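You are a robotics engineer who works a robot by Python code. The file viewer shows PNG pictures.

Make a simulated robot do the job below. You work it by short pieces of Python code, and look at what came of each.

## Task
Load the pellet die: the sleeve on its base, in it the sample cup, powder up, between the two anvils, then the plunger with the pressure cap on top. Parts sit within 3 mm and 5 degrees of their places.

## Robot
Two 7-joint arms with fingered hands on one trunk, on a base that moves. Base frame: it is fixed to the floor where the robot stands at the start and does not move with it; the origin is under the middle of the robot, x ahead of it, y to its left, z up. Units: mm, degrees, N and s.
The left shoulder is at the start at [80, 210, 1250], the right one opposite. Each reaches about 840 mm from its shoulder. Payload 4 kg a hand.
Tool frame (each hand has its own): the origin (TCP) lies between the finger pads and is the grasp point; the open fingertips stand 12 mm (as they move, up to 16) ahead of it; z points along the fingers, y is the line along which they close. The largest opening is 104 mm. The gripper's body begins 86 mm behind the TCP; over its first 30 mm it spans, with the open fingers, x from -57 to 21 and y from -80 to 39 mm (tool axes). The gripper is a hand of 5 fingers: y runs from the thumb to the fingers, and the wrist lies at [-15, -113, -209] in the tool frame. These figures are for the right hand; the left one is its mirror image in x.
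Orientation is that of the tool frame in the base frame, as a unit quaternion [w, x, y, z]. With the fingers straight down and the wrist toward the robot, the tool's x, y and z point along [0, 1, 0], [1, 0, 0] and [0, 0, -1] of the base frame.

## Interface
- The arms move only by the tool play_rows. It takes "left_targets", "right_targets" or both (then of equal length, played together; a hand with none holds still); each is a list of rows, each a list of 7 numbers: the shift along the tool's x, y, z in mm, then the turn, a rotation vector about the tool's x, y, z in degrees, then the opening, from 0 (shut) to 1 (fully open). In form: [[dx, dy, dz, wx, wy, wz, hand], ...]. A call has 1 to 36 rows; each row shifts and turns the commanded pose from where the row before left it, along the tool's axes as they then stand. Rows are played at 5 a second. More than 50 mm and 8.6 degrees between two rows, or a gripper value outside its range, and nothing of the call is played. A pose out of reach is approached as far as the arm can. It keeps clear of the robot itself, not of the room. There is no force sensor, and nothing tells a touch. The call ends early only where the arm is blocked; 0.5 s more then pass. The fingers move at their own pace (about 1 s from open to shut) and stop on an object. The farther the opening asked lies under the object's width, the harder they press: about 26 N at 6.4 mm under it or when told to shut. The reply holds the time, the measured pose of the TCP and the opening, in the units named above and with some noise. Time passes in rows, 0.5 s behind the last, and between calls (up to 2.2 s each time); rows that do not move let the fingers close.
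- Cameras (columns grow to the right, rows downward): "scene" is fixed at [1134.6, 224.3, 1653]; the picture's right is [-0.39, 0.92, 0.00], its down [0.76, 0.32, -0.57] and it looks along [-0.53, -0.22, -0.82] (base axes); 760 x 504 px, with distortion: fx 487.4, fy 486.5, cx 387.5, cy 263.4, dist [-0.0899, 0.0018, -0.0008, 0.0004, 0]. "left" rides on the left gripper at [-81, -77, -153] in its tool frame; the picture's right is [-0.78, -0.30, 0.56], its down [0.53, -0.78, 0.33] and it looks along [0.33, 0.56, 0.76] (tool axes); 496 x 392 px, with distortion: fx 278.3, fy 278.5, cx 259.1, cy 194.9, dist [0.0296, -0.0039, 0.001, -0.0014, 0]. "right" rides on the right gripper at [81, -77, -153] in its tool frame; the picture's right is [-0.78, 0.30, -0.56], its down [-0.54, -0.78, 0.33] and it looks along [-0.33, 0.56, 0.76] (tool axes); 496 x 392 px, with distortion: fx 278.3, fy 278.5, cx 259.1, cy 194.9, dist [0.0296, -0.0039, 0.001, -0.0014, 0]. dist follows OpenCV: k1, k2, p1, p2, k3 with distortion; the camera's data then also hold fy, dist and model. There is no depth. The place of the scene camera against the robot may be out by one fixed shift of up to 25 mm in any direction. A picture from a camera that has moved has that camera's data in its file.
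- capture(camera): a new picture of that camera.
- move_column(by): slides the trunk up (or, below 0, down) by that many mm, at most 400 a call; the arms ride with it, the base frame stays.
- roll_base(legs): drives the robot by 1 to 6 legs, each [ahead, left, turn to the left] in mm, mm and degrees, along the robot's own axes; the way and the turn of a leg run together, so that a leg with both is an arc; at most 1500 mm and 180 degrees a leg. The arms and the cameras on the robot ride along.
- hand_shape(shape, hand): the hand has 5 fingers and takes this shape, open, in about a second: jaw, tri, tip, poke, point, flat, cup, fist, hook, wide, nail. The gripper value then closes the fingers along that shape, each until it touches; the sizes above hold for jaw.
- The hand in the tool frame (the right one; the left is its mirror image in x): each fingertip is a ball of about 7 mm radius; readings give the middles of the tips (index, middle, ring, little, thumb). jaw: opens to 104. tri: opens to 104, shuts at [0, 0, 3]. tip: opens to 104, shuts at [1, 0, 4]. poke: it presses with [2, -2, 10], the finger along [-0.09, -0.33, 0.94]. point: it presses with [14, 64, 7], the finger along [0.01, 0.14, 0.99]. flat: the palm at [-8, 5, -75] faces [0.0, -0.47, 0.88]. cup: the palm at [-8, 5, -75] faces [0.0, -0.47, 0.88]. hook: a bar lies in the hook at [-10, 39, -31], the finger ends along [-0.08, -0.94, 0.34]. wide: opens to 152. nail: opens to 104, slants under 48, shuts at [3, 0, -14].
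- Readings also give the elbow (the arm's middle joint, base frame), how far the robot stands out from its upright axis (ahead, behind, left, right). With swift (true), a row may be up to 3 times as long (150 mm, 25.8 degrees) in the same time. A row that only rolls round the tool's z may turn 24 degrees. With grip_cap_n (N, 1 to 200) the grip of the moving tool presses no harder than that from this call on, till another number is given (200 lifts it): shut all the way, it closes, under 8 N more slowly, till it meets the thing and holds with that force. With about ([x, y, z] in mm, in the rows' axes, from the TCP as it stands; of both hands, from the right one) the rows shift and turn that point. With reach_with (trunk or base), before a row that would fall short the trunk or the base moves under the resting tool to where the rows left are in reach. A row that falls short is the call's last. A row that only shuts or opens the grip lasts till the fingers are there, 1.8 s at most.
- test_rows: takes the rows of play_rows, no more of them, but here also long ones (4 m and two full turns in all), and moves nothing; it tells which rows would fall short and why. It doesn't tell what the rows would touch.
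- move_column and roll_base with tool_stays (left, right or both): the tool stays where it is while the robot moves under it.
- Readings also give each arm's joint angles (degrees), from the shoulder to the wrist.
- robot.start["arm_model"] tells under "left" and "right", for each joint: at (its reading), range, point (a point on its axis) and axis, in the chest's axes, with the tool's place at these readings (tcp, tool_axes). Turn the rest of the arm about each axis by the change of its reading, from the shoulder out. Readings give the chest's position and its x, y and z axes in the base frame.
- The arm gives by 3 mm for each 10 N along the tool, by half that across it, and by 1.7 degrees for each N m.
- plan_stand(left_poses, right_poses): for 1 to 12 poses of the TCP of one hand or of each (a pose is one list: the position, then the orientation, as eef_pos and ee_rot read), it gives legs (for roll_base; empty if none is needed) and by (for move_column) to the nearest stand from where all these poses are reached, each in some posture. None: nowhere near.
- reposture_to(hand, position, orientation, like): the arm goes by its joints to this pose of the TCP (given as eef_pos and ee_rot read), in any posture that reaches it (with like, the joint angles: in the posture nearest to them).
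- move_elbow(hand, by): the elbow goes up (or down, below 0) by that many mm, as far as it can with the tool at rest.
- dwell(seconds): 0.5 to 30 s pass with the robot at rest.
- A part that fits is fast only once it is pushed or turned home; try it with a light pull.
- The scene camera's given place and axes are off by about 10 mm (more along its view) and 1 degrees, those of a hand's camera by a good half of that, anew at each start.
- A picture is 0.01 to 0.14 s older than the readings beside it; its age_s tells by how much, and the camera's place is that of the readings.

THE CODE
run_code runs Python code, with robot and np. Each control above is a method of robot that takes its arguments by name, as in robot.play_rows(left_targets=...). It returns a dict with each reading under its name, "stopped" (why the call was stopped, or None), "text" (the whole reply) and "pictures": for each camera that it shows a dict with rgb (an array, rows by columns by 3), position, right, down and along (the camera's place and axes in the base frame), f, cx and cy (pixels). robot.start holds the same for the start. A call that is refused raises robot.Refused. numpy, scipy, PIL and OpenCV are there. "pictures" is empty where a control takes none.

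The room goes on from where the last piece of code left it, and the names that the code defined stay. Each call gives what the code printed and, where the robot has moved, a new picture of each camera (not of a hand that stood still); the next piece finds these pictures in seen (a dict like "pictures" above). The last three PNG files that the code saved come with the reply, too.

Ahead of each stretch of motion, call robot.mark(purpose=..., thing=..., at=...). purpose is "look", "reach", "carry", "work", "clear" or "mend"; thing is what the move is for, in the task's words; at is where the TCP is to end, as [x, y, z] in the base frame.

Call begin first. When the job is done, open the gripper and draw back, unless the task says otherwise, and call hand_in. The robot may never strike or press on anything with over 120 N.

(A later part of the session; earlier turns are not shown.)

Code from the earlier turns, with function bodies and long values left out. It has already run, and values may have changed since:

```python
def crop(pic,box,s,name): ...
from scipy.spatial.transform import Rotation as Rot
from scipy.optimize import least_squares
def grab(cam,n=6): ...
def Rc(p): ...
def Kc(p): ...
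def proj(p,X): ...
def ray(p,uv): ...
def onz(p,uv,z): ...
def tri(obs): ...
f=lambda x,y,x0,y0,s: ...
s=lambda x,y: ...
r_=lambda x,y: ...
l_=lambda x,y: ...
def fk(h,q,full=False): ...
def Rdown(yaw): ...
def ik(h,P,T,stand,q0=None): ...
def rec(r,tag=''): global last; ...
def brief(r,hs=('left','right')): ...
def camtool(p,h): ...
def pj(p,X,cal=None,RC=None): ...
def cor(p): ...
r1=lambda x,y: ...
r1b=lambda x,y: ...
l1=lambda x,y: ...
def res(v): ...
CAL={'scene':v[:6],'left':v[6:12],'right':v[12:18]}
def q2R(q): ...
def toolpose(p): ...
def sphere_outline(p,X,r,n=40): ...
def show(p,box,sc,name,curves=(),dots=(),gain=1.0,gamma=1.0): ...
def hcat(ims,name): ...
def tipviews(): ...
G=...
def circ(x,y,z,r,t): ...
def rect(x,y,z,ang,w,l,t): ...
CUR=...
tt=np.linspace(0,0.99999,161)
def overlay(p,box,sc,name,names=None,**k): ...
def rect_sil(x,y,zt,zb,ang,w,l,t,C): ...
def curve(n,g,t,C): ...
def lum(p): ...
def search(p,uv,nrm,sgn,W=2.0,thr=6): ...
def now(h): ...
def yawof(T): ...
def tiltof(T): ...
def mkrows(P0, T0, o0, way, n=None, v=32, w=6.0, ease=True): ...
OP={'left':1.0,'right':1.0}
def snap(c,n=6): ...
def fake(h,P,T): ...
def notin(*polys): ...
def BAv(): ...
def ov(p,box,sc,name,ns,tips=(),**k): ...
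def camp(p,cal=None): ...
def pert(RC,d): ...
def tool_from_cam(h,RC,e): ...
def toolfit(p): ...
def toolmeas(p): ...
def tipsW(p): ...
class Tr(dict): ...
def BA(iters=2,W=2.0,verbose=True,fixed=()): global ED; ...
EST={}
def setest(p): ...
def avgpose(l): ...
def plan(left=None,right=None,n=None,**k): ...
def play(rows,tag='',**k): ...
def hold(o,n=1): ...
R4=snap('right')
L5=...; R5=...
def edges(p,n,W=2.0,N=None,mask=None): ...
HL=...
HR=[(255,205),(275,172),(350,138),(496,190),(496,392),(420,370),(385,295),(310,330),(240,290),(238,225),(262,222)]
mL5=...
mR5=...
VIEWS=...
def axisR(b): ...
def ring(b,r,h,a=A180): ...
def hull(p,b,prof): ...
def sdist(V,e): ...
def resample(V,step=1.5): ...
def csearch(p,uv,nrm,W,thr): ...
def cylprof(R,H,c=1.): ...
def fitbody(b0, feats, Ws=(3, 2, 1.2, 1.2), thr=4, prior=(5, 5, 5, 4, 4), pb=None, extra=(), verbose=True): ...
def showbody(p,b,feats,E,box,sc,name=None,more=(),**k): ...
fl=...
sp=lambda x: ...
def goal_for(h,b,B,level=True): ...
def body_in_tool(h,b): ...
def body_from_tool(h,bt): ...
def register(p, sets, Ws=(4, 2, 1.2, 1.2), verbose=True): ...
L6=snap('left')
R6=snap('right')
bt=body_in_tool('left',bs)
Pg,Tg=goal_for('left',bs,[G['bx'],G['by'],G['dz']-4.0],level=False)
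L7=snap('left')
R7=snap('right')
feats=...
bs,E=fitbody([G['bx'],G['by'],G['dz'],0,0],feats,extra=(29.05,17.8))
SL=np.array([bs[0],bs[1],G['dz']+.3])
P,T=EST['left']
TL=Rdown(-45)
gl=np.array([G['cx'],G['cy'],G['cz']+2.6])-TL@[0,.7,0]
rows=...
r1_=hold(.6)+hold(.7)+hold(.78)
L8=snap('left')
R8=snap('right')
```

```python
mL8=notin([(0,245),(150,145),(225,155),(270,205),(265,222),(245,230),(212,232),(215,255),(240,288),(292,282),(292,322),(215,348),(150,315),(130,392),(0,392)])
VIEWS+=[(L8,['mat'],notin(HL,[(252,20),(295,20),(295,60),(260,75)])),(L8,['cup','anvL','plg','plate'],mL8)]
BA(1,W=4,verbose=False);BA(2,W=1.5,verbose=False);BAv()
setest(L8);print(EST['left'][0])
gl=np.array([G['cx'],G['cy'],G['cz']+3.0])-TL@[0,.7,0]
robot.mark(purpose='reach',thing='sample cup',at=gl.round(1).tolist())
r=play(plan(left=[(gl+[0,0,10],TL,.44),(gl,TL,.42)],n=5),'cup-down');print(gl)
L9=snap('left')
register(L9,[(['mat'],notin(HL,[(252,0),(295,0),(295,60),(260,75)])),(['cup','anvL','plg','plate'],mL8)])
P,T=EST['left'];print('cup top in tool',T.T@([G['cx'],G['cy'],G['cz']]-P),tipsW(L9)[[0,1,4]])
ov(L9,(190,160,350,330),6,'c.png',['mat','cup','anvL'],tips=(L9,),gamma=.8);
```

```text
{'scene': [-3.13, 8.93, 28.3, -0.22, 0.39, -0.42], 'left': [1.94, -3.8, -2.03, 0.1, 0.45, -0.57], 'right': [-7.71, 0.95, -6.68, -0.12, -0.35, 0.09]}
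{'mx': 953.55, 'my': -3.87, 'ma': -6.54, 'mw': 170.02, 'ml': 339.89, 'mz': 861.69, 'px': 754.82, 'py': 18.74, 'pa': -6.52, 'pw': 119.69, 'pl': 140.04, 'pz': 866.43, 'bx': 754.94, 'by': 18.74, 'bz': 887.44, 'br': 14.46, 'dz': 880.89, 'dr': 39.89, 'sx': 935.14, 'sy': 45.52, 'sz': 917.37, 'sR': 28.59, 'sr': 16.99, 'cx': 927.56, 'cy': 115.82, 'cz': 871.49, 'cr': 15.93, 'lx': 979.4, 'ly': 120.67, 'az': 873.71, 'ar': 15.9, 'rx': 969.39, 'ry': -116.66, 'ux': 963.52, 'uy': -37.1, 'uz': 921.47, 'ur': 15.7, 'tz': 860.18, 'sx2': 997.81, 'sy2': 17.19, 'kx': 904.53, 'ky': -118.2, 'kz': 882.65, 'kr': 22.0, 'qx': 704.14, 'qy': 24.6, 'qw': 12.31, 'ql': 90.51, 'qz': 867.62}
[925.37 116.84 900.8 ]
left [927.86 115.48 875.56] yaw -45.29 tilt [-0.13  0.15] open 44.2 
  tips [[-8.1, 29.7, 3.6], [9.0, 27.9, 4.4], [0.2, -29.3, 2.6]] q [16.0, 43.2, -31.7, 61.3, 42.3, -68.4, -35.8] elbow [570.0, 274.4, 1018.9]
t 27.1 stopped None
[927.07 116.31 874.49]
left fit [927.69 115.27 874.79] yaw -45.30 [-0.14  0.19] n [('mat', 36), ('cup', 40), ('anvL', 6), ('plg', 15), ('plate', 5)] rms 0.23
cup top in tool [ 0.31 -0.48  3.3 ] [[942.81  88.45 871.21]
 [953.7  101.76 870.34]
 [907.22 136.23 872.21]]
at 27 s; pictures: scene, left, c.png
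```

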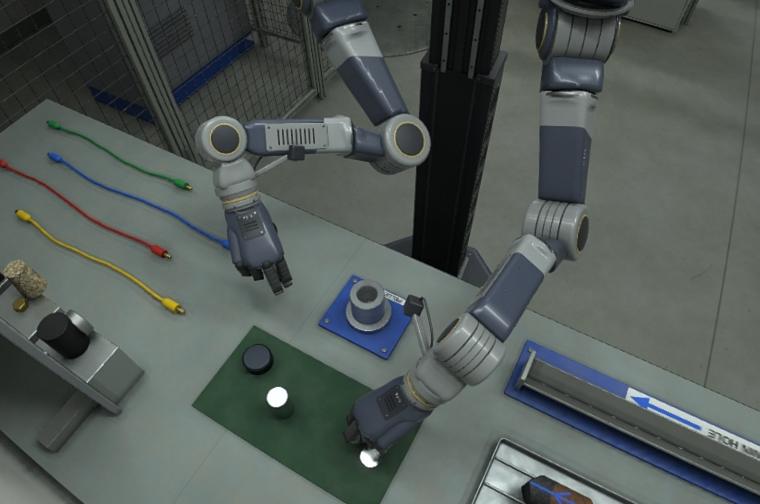

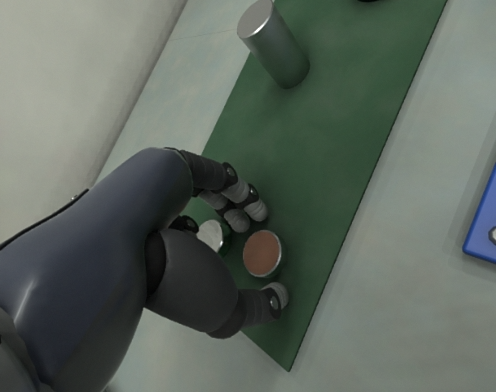

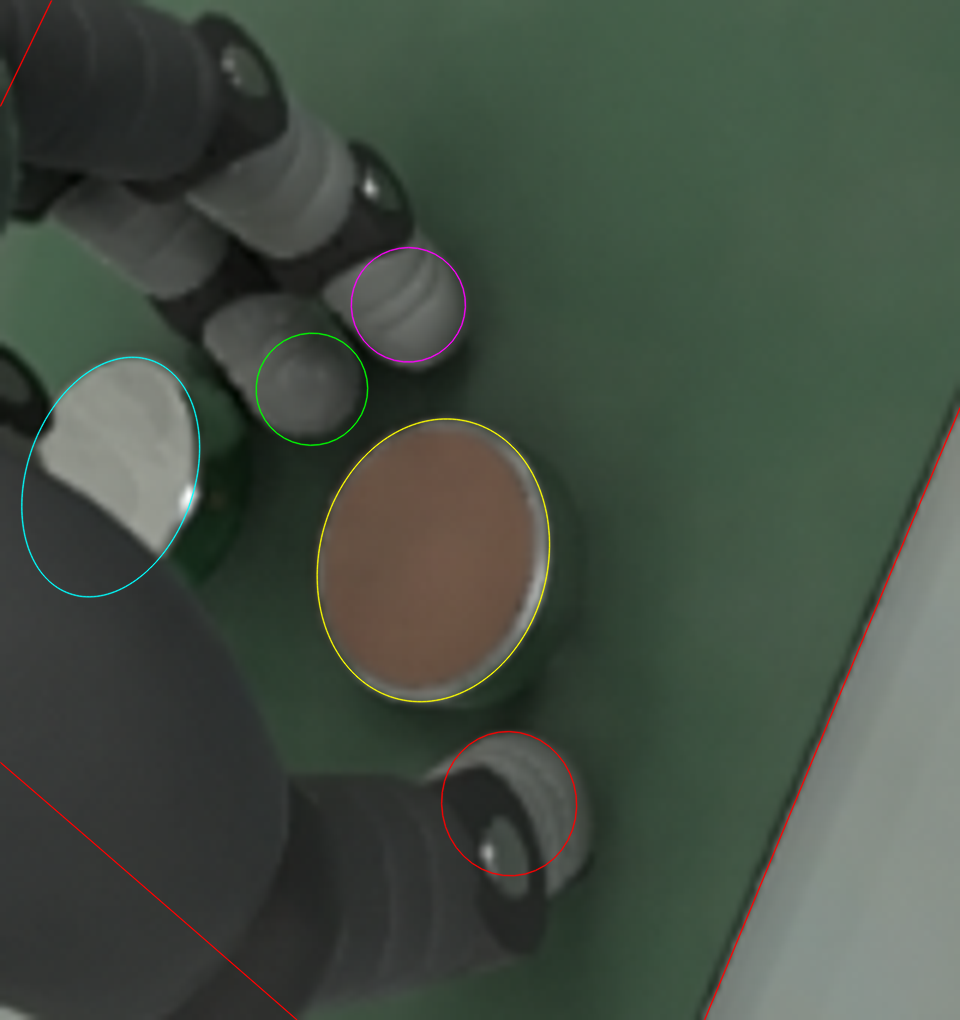

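```python
rows={'left_targets':[[0.2,-1.0,0.5,0,0,0,.36]]+hold(0.)}
r=play(rows,'cup-grip',grip_cap_n=6)
L10=snap('left')
mL10=notin([(0,245),(150,145),(225,155),(275,205),(272,230),(245,240),(212,232),(215,255),(240,285),(250,270),(285,268),(290,315),(215,348),(150,315),(130,392),(0,392)])
register(L10,[(['mat'],notin(HL,[(232,0),(295,0),(295,60),(260,75)])),(['anvL','plg','plate'],mL10)])
P,T=EST['left'];print('cup top in tool',T.T@([G['cx'],G['cy'],G['cz']]-P),tipsW(L10)[[0,1,4]])
ov(L10,(190,160,350,330),6,'c.png',['mat','cup','anvL'],tips=(L10,),gamma=.8);
```

```text
left [926.59 117.34 874.63] yaw -45.29 tilt [-0.06  0.21] open 34.1 
  tips [[-8.6, 22.3, 4.5], [9.6, 23.4, 2.7], [0.4, -19.5, 1.6]] q [16.3, 43.1, -31.6, 61.4, 42.3, -68.6, -36.0] elbow [570.1, 274.6, 1018.0]
t 28.0 stopped None
left fit [926.95 117.5  874.26] yaw -45.27 [-0.13  0.26] n [('mat', 35), ('plg', 14), ('plate', 5)] rms 0.17
cup top in tool [-0.74  1.63  2.77] [[936.52  95.6  869.77]
 [950.23 107.63 871.48]
 [913.51 131.63 872.69]]
at 28 s; pictures: scene, left, c.png
```

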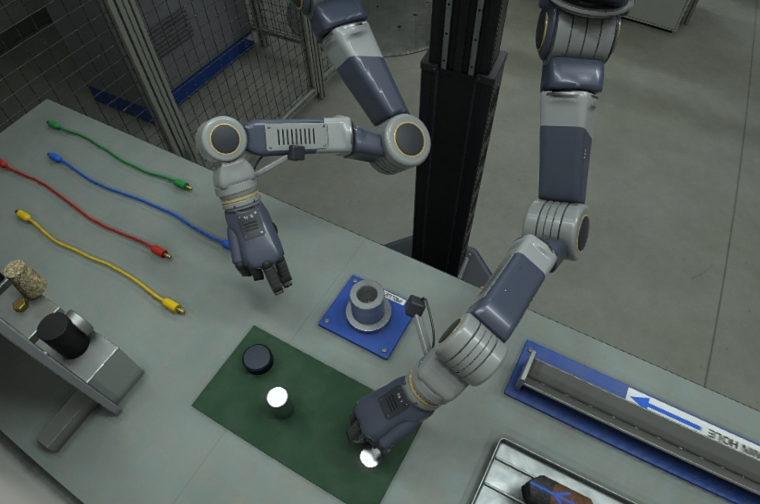

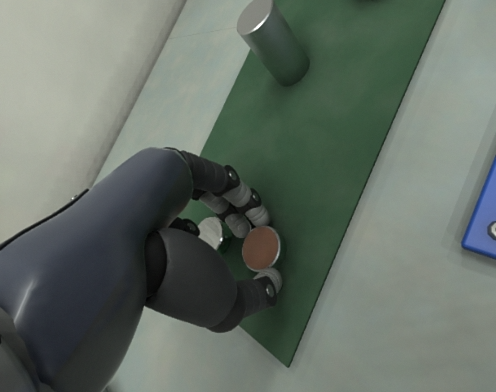

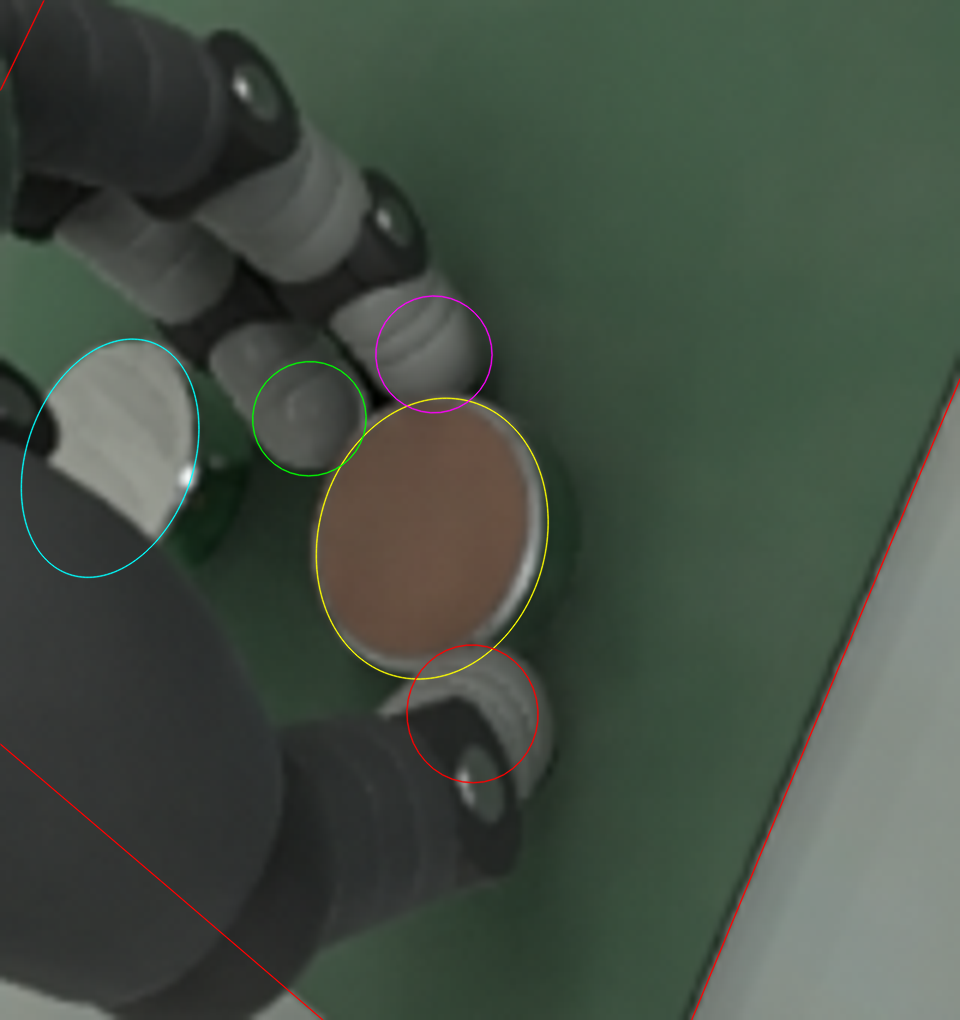

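```python
P,T=EST['left']
robot.mark(purpose='carry',thing='sample cup',at=[780,172,950])
rows=plan(left=[(P+[0,0,14],T,0)],n=4);rows['left_targets']=hold(0.,2)+rows['left_targets']
r=play(rows,'cup-lift')
L11=snap('left')
register(L11,[(['mat'],notin(HL,[(232,0),(295,0),(295,60),(260,75)])),(['anvL','plg','plate'],mL10)])
P,T=EST['left']
fcup=notin([(225,195),(278,200),(272,229),(255,230),(248,238),(225,240)],[(250,270),(268,265),(290,275),(290,310),(245,310)])
feats=[(L11,[(16,10)],fcup)]
b,E=fitbody(np.r_[P+T@[-.7,2.2,12.8],0,0],feats,prior=(2,2,1,5,5));print(body_in_tool('left',b))
showbody(L11,b,feats,E,(210,190,320,310),8,'c.png',more=[pj(L11,ring(b,16,0))],gamma=.7);
```

```text
left [926.87 117.51 888.87] yaw -45.28 tilt [-0.    0.22] open 27.1 
  tips [[-6.9, 20.5, 4.0], [9.2, 19.6, 4.1], [-0.4, -20.3, 3.2]] q [16.4, 43.9, -31.5, 62.8, 42.2, -70.4, -34.9] elbow [568.4, 274.6, 1019.4]
t 29.7 stopped None
left fit [927.16 117.53 887.3 ] yaw -45.25 [-0.    0.25] n [('mat', 37), ('anvL', 7), ('plg', 16), ('plate', 6)] rms 0.30
body [927.64 115.74 874.44  -1.63  -0.26] sd [0.78 0.44 0.96 1.7  0.97] [(45, 0.01, 0.12)]
(array([-0.88,  1.64, 12.86]), array([ 0.01, -0.03, -1.  ]))
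at 30 s; pictures: scene, left, c.png
```

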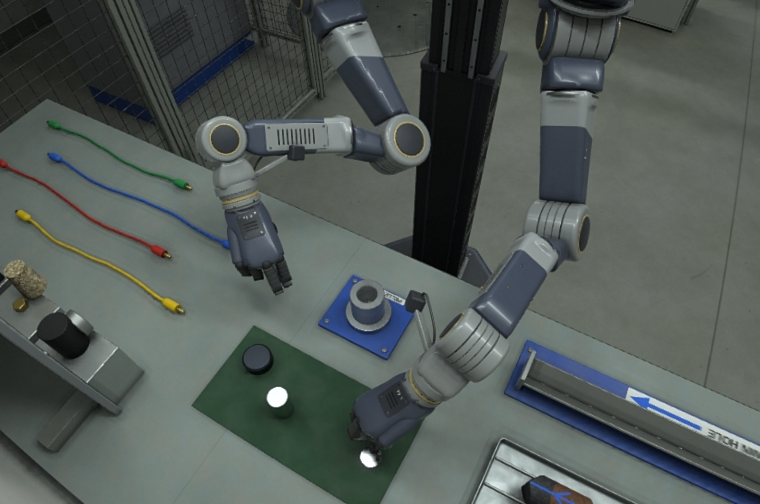

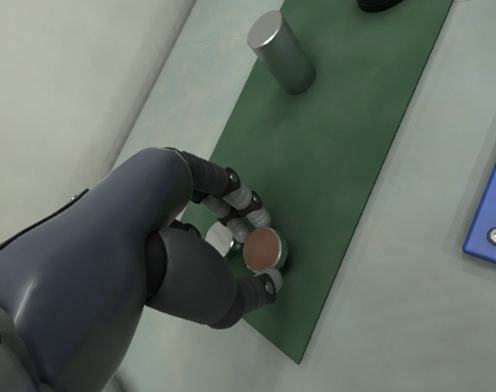

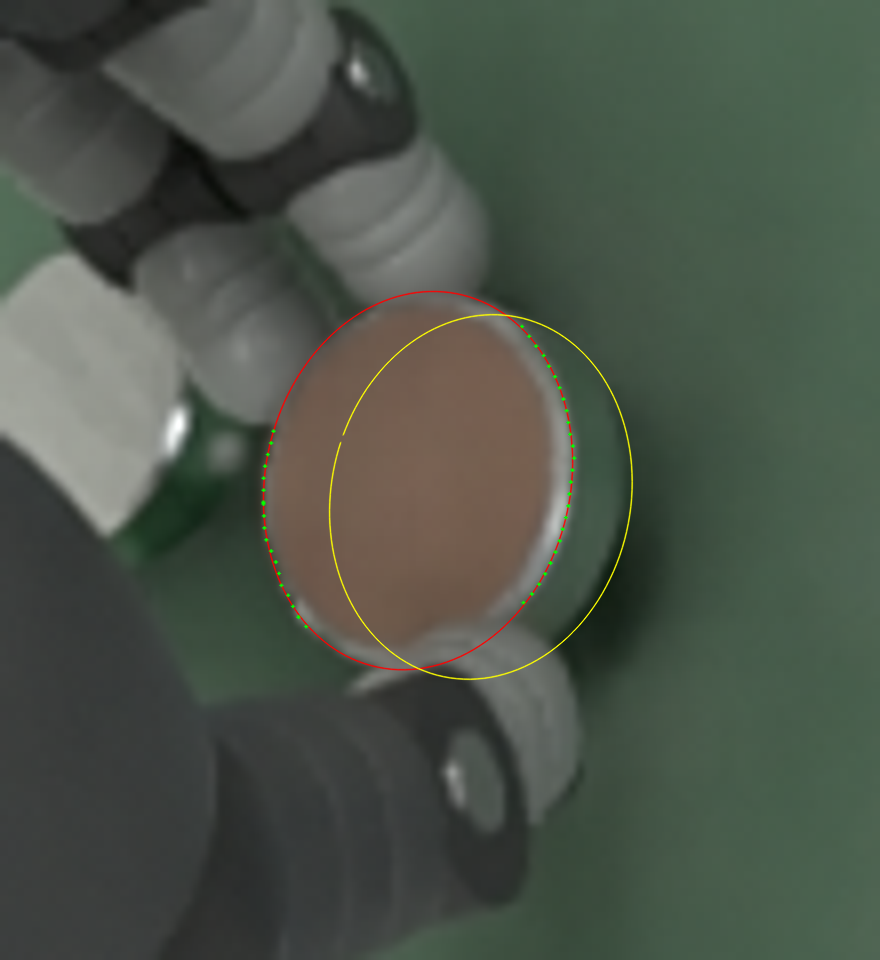

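```python
btCup=body_in_tool('left',b)
setest(R5);P4,T4=toolfit(R4);btA=(T4.T@(np.array([G['rx'],G['ry'],G['mz']])-P4),T4.T@[0,0,1.]);print(btA)
faR=notin([(255,205),(285,195),(305,215),(285,238),(275,226),(256,225)],[(246,262),(262,255),(280,265),(280,300),(246,295)])
faL=notin([(300,40),(328,42),(330,60),(332,80),(300,85)],[(357,20),(390,20),(385,47),(362,47)])
feats=[(R5,cylprof(16,12,.6),faR),(L5,cylprof(16,12,.6),faL)]
bA,E=fitbody(body_from_tool('right',btA),feats,prior=(2,2,2,3,3));btA=body_in_tool('right',bA);print(btA)
hcat([showbody(R5,bA,feats,E,(230,205,305,280),8,None,gamma=.8),showbody(L5,bA,feats,E,(305,15,385,90),8,None,gamma=.8)],'a.png')
register(R8,[(['mat','plate','disc','label'],notin(HR,[(105,15),(215,15),(215,80),(175,135),(125,130),(105,90)],[(295,145),(335,115),(352,130),(310,160)]))])
ZT=SL[2]+56;print(SL,ZT)
PL,TLc=EST['left'];PR,TRc=EST['right']
Pg,Tg=goal_for('right',body_from_tool('right',btA),[SL[0],SL[1],ZT+8]);print(Pg,tiltof(Tg))
rows=plan(left=[(PL+[-14,5,30],TLc,0),([840,155,945],TLc,0),([780,174,950],TLc,0)],right=[([772,-85,968],Tg,0),(Pg+[2,-18,12],Tg,0),(Pg,Tg,0)],v=20)
t=robot.test_rows(**rows)['text'];print(len(rows['left_targets']),t)
```

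```text
(array([ 0.23,  1.31, 14.02]), array([-0.,  0., -1.]))
body [ 782.23 -135.41  930.05    0.55    0.6 ] sd [0.26 0.22 0.28 1.2  1.21] [(43, -0.12, 0.33), (45, -0.0, 0.15)]
(array([-0.88,  2.16, 14.38]), array([-0.01,  0.  , -1.  ]))
right fit [ 779.96 -136.43  944.35] yaw 45.05 [0.17 0.13] n [('mat', 57), ('plate', 47), ('disc', 37), ('label', 48)] rms 0.17
[755.17  18.53 881.06] 937.0601559598504
[752.87  17.71 959.43] [-0.34 -0.59 -0.  ]
12 every row is in reach
left fingertips at the last pose, as now bent (base frame): [[789.0, 153.0, 946.0], [801.0, 165.0, 947.0], [794.0, 195.0, 1015.0], [802.0, 204.0, 1021.0], [766.0, 187.0, 947.0]]
right fingertips at the last pose, as now bent (base frame): [[762.0, 37.0, 956.0], [774.0, 25.0, 956.0], [768.0, -3.0, 1026.0], [775.0, -12.0, 1030.0], [740.0, 3.0, 957.0]]
at 30 s; pictures: scene, a.png
```

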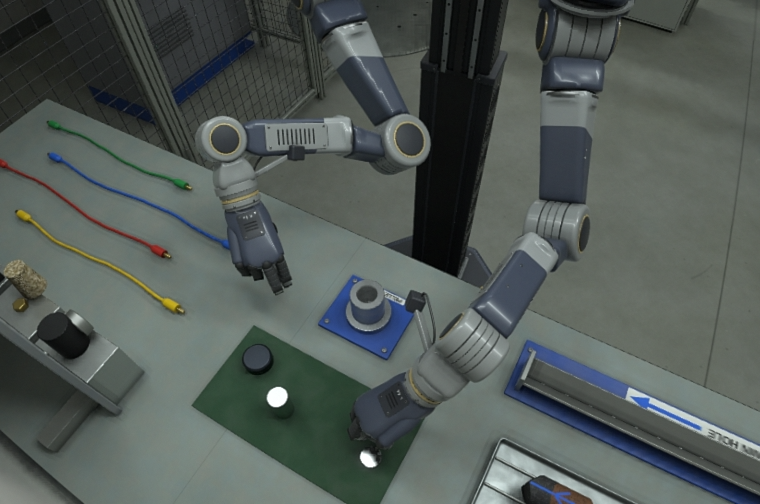

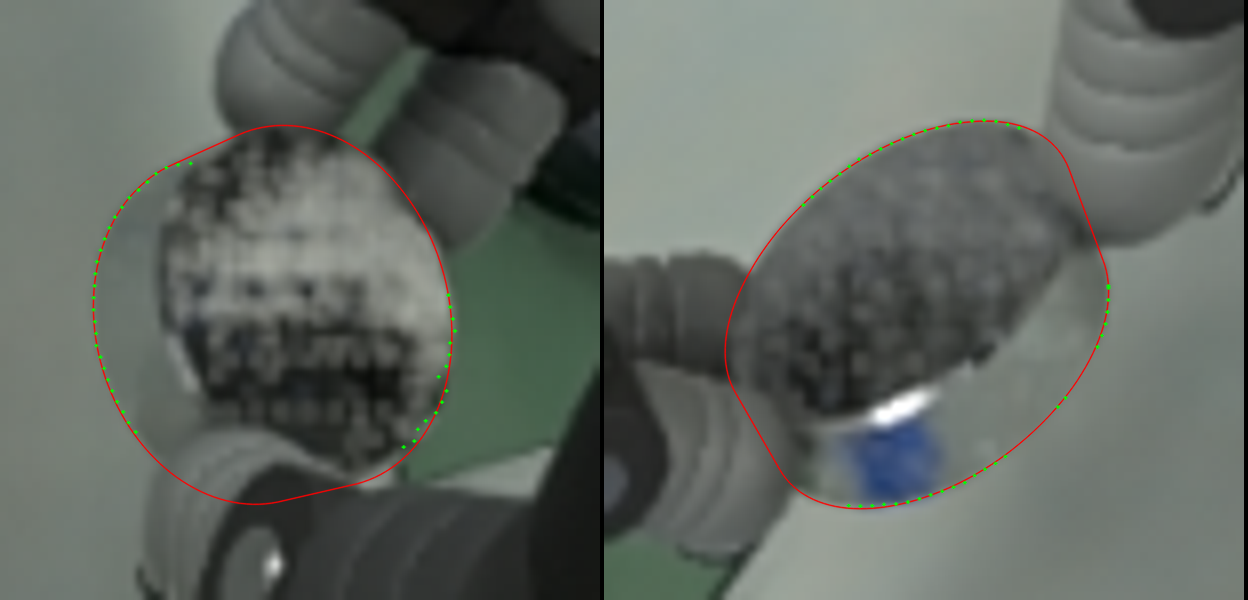

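```python
robot.mark(purpose='carry',thing='first anvil (right hand); sample cup waits in the left',at=Pg.round(1).tolist())
r=play(rows,'anvil-over')
S12=snap('scene');L12=snap('left');R12=snap('right')
ov(R12,(0,0,496,392),2,'b.png',['plate','disc','label','mat'],gamma=.8);ov(L12,(0,0,496,392),2,'c.png',['plate','disc','label','mat'],gamma=.8);
```

```text
left [779.75 173.08 950.66] yaw -45.16 tilt [-0.07  0.1 ] open 27.1 
  tips [[-6.9, 20.5, 4.0], [9.2, 19.6, 4.1], [-0.4, -20.3, 3.2]] q [35.2, 25.7, -32.0, 104.1, 39.9, -95.1, -32.9] elbow [474.2, 286.2, 972.3]
right [754.51  16.67 959.62] yaw 45.05 tilt [-0.18 -0.53] open 25.0 
  tips [[7.7, 19.7, 3.7], [-8.9, 20.2, 4.2], [0.2, -20.3, 2.9]] q [-77.6, 50.3, 76.3, 105.3, -21.0, -89.4, -55.5] elbow [415.9, 15.8, 1056.7]
t 33.2 stopped None
at 33 s; pictures: scene, right, left, b.png, c.png
```

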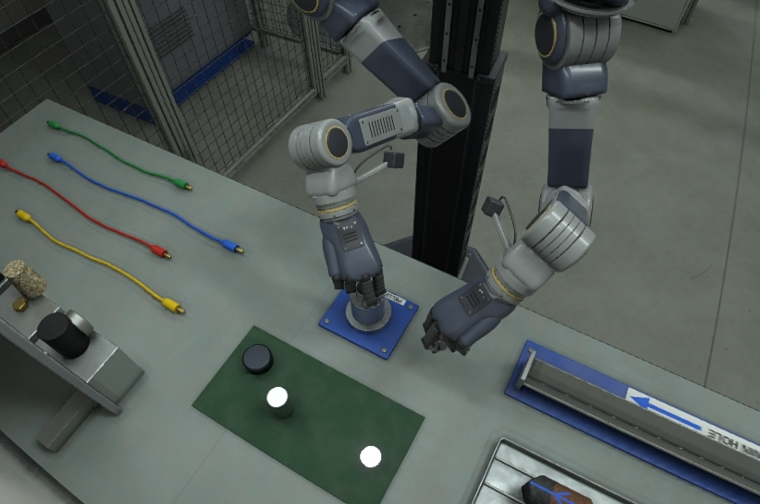

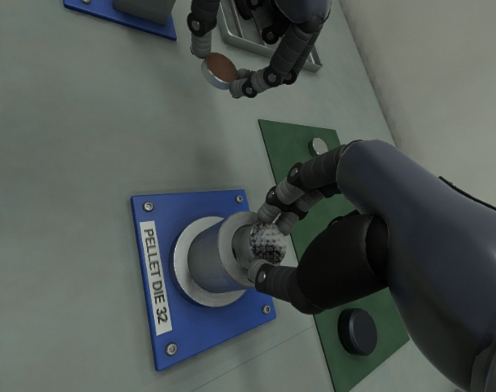

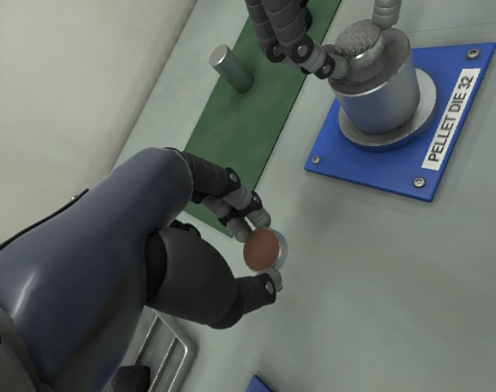

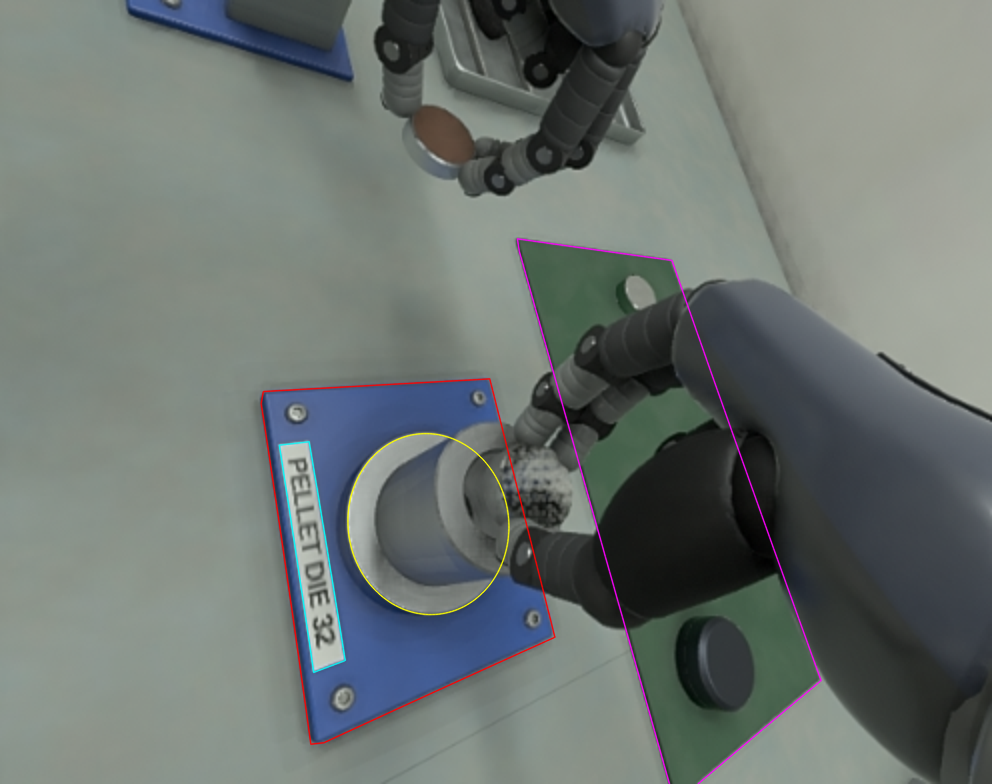

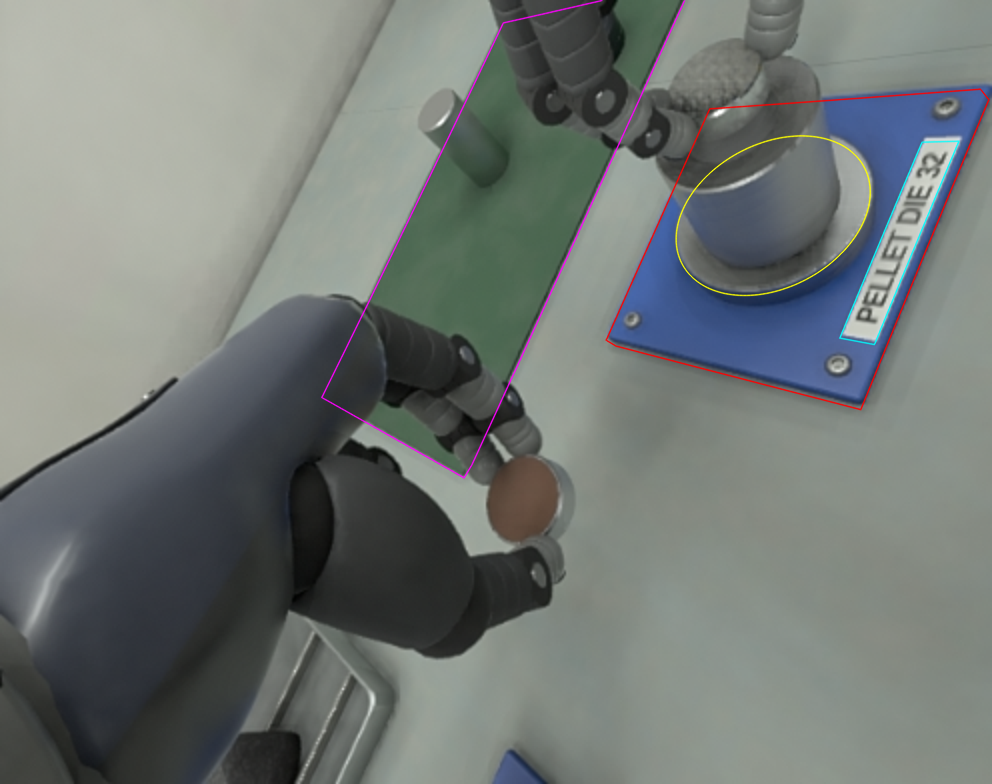

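```python
def slhull(p): return [tuple(x) for x in hull(p,np.r_[SL,0,0],cylprof(30.5,57))]
HLc=[(0,245),(150,145),(225,155),(275,205),(292,245),(288,305),(215,335),(150,315),(130,392),(0,392)]
def dieR(p,*more): return notin(HR,slhull(p),*more)
def dieL(p,*more): return notin(HLc,slhull(p),*more)
mR12=dieR(R12);mL12=dieL(L12,[(242,0),(315,0),(315,42),(345,45),(345,80),(300,80),(262,62)],[(206,50),(228,42),(245,75),(230,85)])
VIEWS+=[(R12,['mat','plate','disc','label','anvL'],mR12),(L12,['mat','plate','disc','label'],mL12),(L12,['plg'],None)]
BA(1,W=4,verbose=False);BA(2,W=1.5,verbose=False);BAv()
for p in(L12,R12): setest(p);print(EST[p['cam']][0])
R8['RC']=camp(R8);register(R8,[(['mat','plate','disc','label'],notin(HR,slhull(R8),[(295,145),(335,115),(352,130),(310,160)]))]);setest(R12)
sp0=cylprof(29.06,56,1.)
fsR=notin([(255,205),(300,195),(300,310),(250,295),(246,262),(258,250)]);fsL=notin([(300,40),(335,15),(402,0),(402,30),(380,45),(345,80),(300,85)])
feats=[(R12,sp0,fsR),(L12,sp0,fsL),(R8,sp0,None),(R8,[(17.8,56)],None)]
bs,E=fitbody(np.r_[SL,0,0],feats,prior=(2,2,.5,.1,.1))
ims=[showbody(R12,bs,feats,E,(170,195,310,315),7,None,gamma=.8)]
SL=bs[:3].copy();ZT=SL[2]+56
fa1=notin([(255,205),(285,195),(305,215),(285,238),(275,226),(256,225)],[(246,262),(262,255),(280,265),(280,300),(246,295)])
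fa2=notin([(300,40),(336,45),(348,62),(348,82),(300,85)],[(370,0),(402,0),(398,30),(378,30)])
feats=[(R12,cylprof(16,12,.6),fa1),(L12,cylprof(16,12,.6),fa2)]
bA,E=fitbody(body_from_tool('right',btA),feats,prior=(1,1,1,1,1),Ws=(2,1.2,1.2),thr=3);print(body_in_tool('right',bA),btA)
print('anvil foot from bore mouth',bA[:3]-[SL[0],SL[1],ZT])
mouth=lambda p:[pj(p,ring(np.r_[SL,0,0],17.8,56))]
hcat([showbody(R12,bA,feats,E,(210,200,300,295),8,None,more=mouth(R12),gamma=.8),showbody(L12,bA,feats,E,(320,8,420,103),8,None,more=mouth(L12),gamma=.8)],'a.png');hcat(ims,'b.png')
```

```text
{'scene': [-2.56, 9.13, 28.4, -0.24, 0.43, -0.42], 'left': [1.85, -3.7, -2.09, 0.1, 0.44, -0.54], 'right': [-7.75, 1.05, -6.83, -0.14, -0.36, 0.11]}
{'mx': 953.41, 'my': -3.91, 'ma': -6.51, 'mw': 170.01, 'ml': 339.9, 'mz': 861.85, 'px': 754.69, 'py': 18.61, 'pa': -6.5, 'pw': 119.66, 'pl': 139.91, 'pz': 866.52, 'bx': 754.84, 'by': 18.67, 'bz': 887.49, 'br': 14.46, 'dz': 880.93, 'dr': 39.91, 'sx': 935.02, 'sy': 45.52, 'sz': 917.43, 'sR': 28.59, 'sr': 16.98, 'cx': 927.39, 'cy': 115.79, 'cz': 871.56, 'cr': 15.92, 'lx': 979.22, 'ly': 120.7, 'az': 873.79, 'ar': 15.91, 'rx': 969.36, 'ry': -116.69, 'ux': 963.47, 'uy': -37.07, 'uz': 921.52, 'ur': 15.71, 'tz': 860.25, 'sx2': 997.71, 'sy2': 17.25, 'kx': 904.53, 'ky': -118.2, 'kz': 882.65, 'kr': 22.0, 'qx': 703.99, 'qy': 24.46, 'qw': 12.28, 'ql': 90.44, 'qz': 867.71}
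[780.4  173.68 950.39]
[754.33  16.61 959.49]
right fit [ 779.99 -136.41  944.28] yaw 45.05 [0.17 0.12] n [('mat', 59), ('plate', 49), ('disc', 47), ('label', 48)] rms 0.16
body [754.9   18.23 881.74   0.11   0.21] sd [0.08 0.09 0.1  0.16 0.12] [(112, 0.01, 0.3), (126, -0.05, 0.34), (156, -0.0, 0.24), (85, -0.0, 0.12)]
body [755.87  17.42 945.9    0.12   1.13] sd [0.22 0.25 0.26 0.69 0.97] [(36, -0.19, 0.26), (61, 0.01, 0.2)]
(array([-0.4 ,  1.6 , 13.61]), array([-0.02,  0.02, -1.  ])) (array([-0.88,  2.16, 14.38]), array([-0.01,  0.  , -1.  ]))
anvil foot from bore mouth [ 0.97 -0.81  8.15]
at 33 s; pictures: a.png, b.png
```

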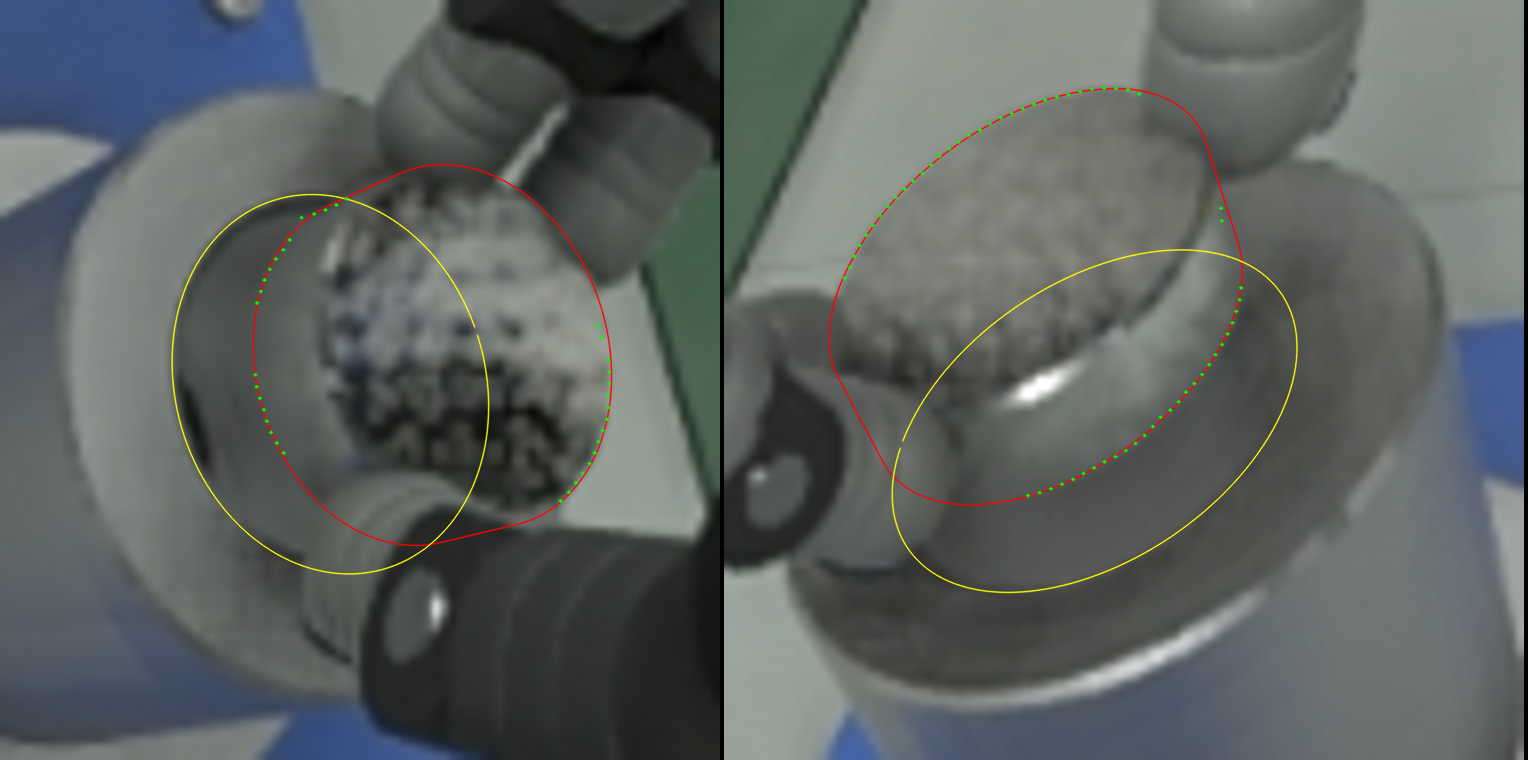

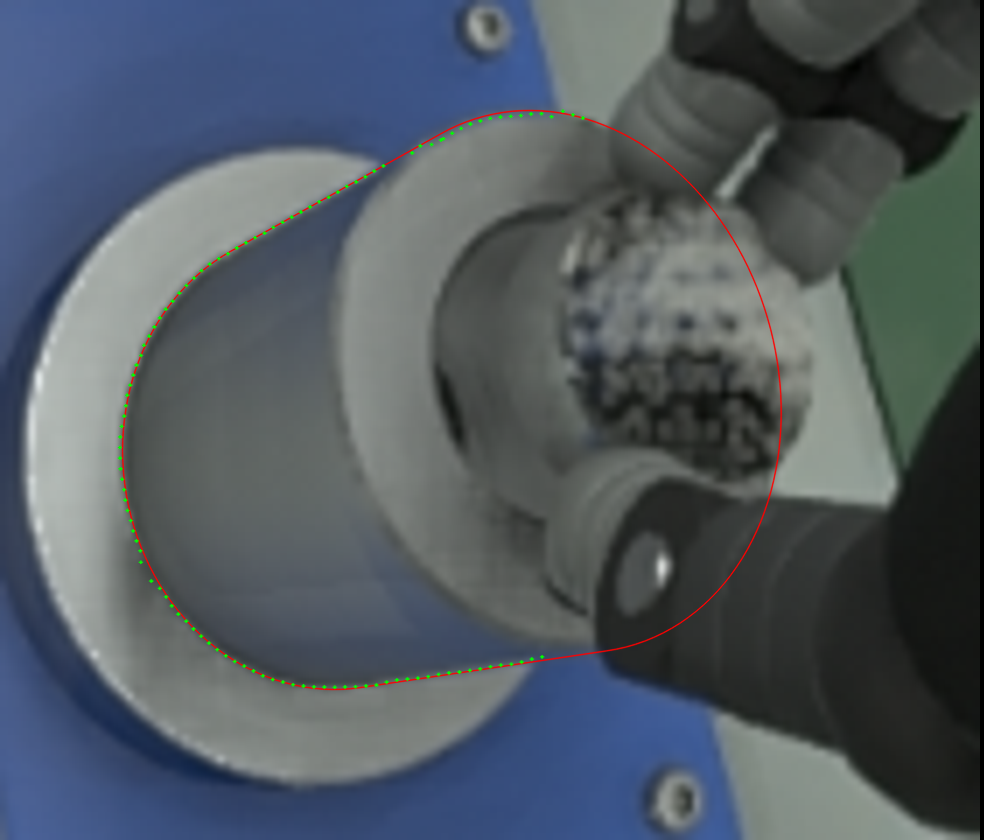

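```python
btA=body_in_tool('right',bA)
bA2=bA.copy();bA2[3:5]*=.5
Pg,Tg=goal_for('right',bA2,[SL[0],SL[1],ZT-2.6])
robot.mark(purpose='carry',thing='first anvil',at=Pg.round(1).tolist())
r=play(plan(right=[(Pg+[0,0,5.5],Tg,0),(Pg,Tg,0)],n=6),'anvil-in');print(Pg)
L13=snap('left');R13=snap('right')
register(R13,[(['mat','plate','disc','label','anvL'],dieR(R13))]);L13['RC']=L12['RC'];register(L13,[(['mat','plate','disc','label'],mL12),(['plg'],None)])
fa2=notin([(300,50),(338,54),(352,70),(352,92),(300,95)],[(372,0),(405,0),(402,40),(380,38)])
feats=[(R13,cylprof(16,12,.6),fa1),(L13,cylprof(16,12,.6),fa2)]
bA,E=fitbody(body_from_tool('right',btA),feats,prior=(.5,.5,.5,1,1),Ws=(1.5,1.2),thr=3);print(body_from_tool('right',btA)[:3]-[SL[0],SL[1],ZT])
print('anvil foot from bore mouth',bA[:3]-[SL[0],SL[1],ZT])
hcat([showbody(R13,bA,feats,E,(210,200,300,295),8,None,more=mouth(R13),gamma=.8),showbody(L13,bA,feats,E,(320,8,420,103),8,None,more=mouth(L13),gamma=.8)],'a.png')
```

```text
right [752.34  17.26 949.96] yaw 45.03 tilt [-0.5  -1.09] open 24.9 
  tips [[7.7, 19.7, 3.7], [-8.9, 20.2, 4.2], [0.2, -20.3, 2.9]] q [-79.1, 48.6, 77.5, 105.3, -19.8, -87.5, -55.2] elbow [409.3, 10.9, 1047.2]
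t 34.7 stopped None
[753.23  17.43 948.72]
right fit [752.38  16.9  950.13] yaw 45.07 [-0.46 -1.09] n [('mat', 61), ('plate', 50), ('disc', 45), ('label', 48), ('anvL', 23)] rms 0.17
left fit [780.8  173.16 950.6 ] yaw -45.18 [-0.09  0.06] n [('mat', 32), ('plate', 49), ('disc', 46), ('label', 48), ('plg', 17)] rms 0.19
body [753.97  17.83 936.52   0.06  -1.46] sd [0.21 0.29 0.3  0.86 1.38] [(39, 0.19, 0.33), (60, -0.06, 0.39)]
[-0.85 -0.59 -1.2 ]
anvil foot from bore mouth [-0.94 -0.41 -1.23]
at 35 s; pictures: scene, right, a.png
```

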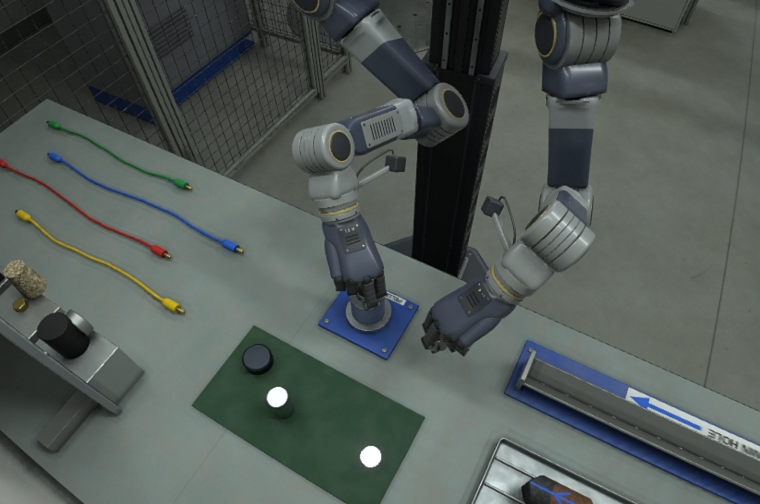

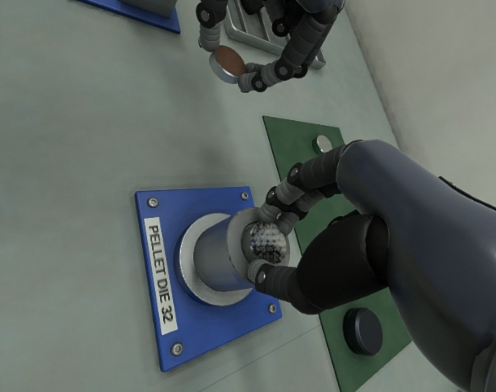

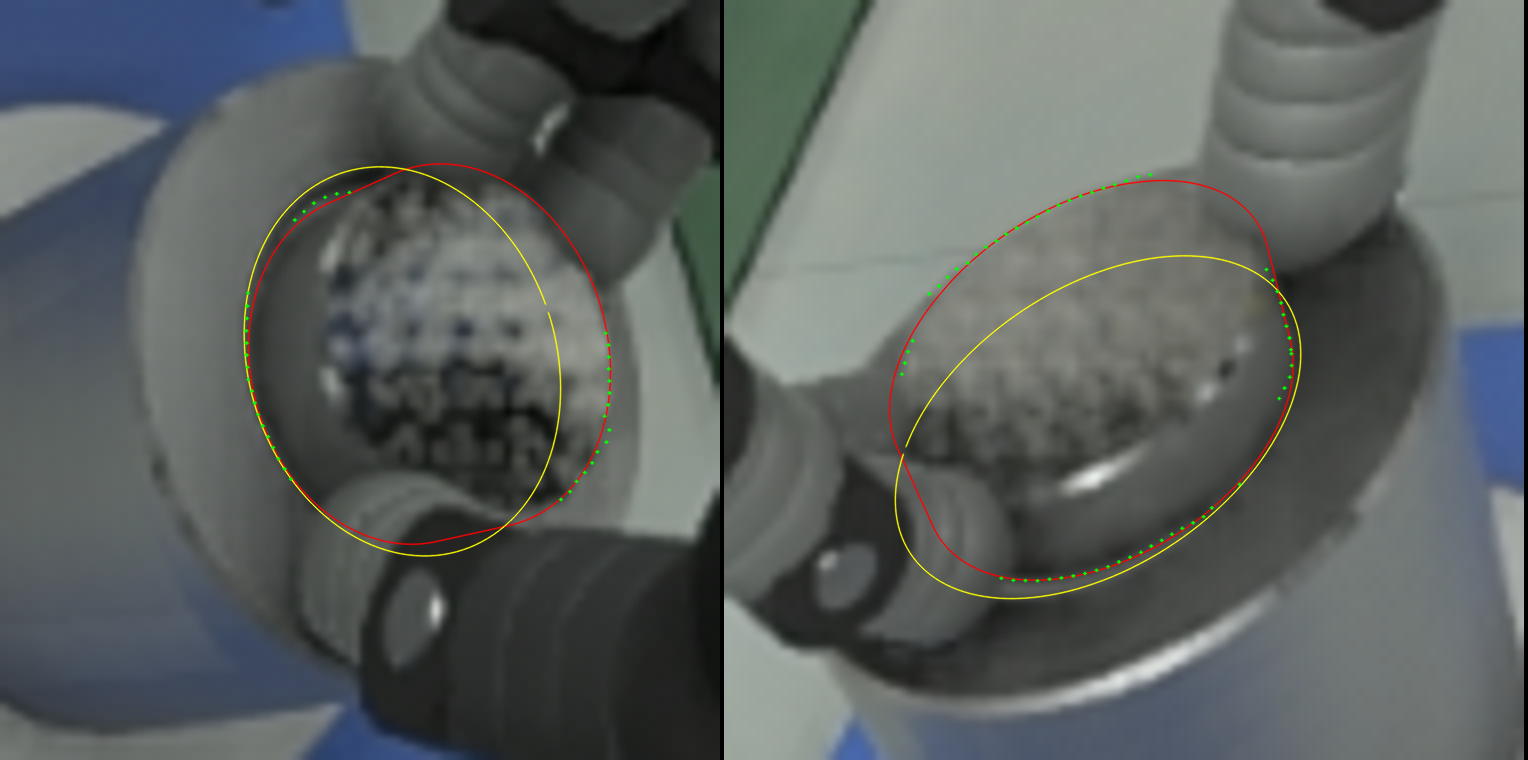

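```python
P,T=EST['right'];Pg=P+[.8,.5,-1.0]
r=play(plan(right=[(Pg,T,0)],n=2),'anvil-in2');print(Pg)
L14=snap('left');R14=snap('right')
register(R14,[(['mat','plate','disc','label','anvL'],dieR(R14))]);L14['RC']=L13['RC'];register(L14,[(['mat','plate','disc','label'],mL12),(['plg'],None)])
bA=body_from_tool('right',btA);print(bA[:3]-[SL[0],SL[1],ZT],bA[3:])
def sb(p,b,prof,box,sc,**k):
    V=hull(p,b,prof);return show(p,box,sc,None,[np.vstack([V,V[:1]])]+mouth(p),**k)
hcat([sb(R14,bA,cylprof(16,12,.6),(210,200,300,295),8,gamma=.8),sb(L14,bA,cylprof(16,12,.6),(320,8,420,103),8,gamma=.8)],'a.png')
```

```text
right [752.55  17.47 949.91] yaw 45.02 tilt [-0.41 -1.06] open 24.9 
  tips [[7.7, 19.7, 3.7], [-8.9, 20.2, 4.2], [0.2, -20.3, 2.9]] q [-79.1, 48.6, 77.5, 105.2, -19.8, -87.5, -55.1] elbow [409.3, 10.9, 1047.2]
t 35.2 stopped None
[753.18  17.4  949.13]
right fit [752.48  17.04 950.11] yaw 45.05 [-0.45 -1.03] n [('mat', 61), ('plate', 50), ('disc', 45), ('label', 48), ('anvL', 23)] rms 0.16
left fit [780.93 173.16 950.4 ] yaw -45.19 [-0.1   0.07] n [('mat', 32), ('plate', 49), ('disc', 46), ('label', 48), ('plg', 16)] rms 0.19
[-0.77 -0.45 -1.21] [-0.17  0.61]
at 35 s; pictures: scene, a.png
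```

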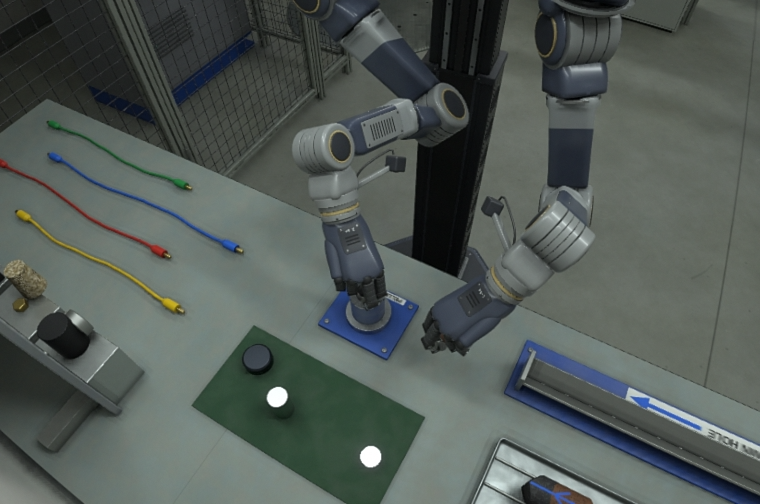

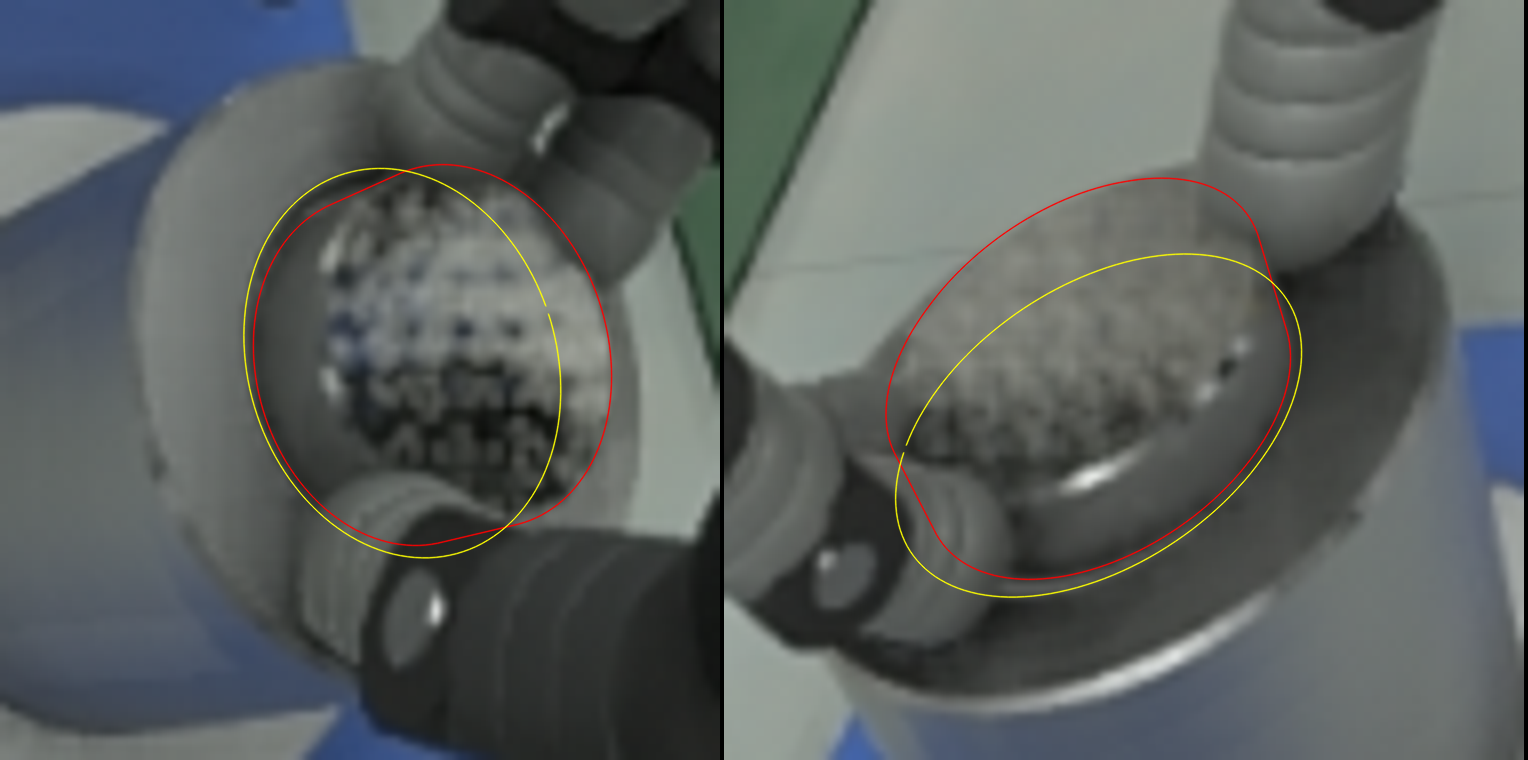

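```python
robot.mark(purpose='clear',thing='first anvil',at=EST['right'][0].round(1).tolist())
r=play({'right_targets':hold(.34)+hold(.42)},'anvil-release')
L15=snap('left');R15=snap('right');S15=snap('scene')
register(R15,[(['mat','plate','disc','label','anvL'],dieR(R15))]);L15['RC']=L14['RC']
hcat([show(R15,(190,190,310,310),6,None,mouth(R15),gamma=.8),show(L15,(310,0,430,120),6,None,mouth(L15),gamma=.8)],'a.png')
```

```text
right [753.13  17.83 949.22] yaw 45.04 tilt [-0.43 -1.19] open 45.6 
  tips [[8.2, 28.7, 3.7], [-8.4, 29.8, 3.7], [-1.1, -30.1, 3.2]] q [-79.1, 48.5, 77.6, 105.0, -19.6, -87.2, -55.1] elbow [412.6, 12.8, 1046.4]
t 36.9 stopped None
right fit [753.24  17.83 949.02] yaw 45.07 [-0.4  -1.13] n [('mat', 60), ('plate', 50), ('disc', 44), ('label', 48), ('anvL', 23)] rms 0.17
at 37 s; pictures: scene, right, a.png
```

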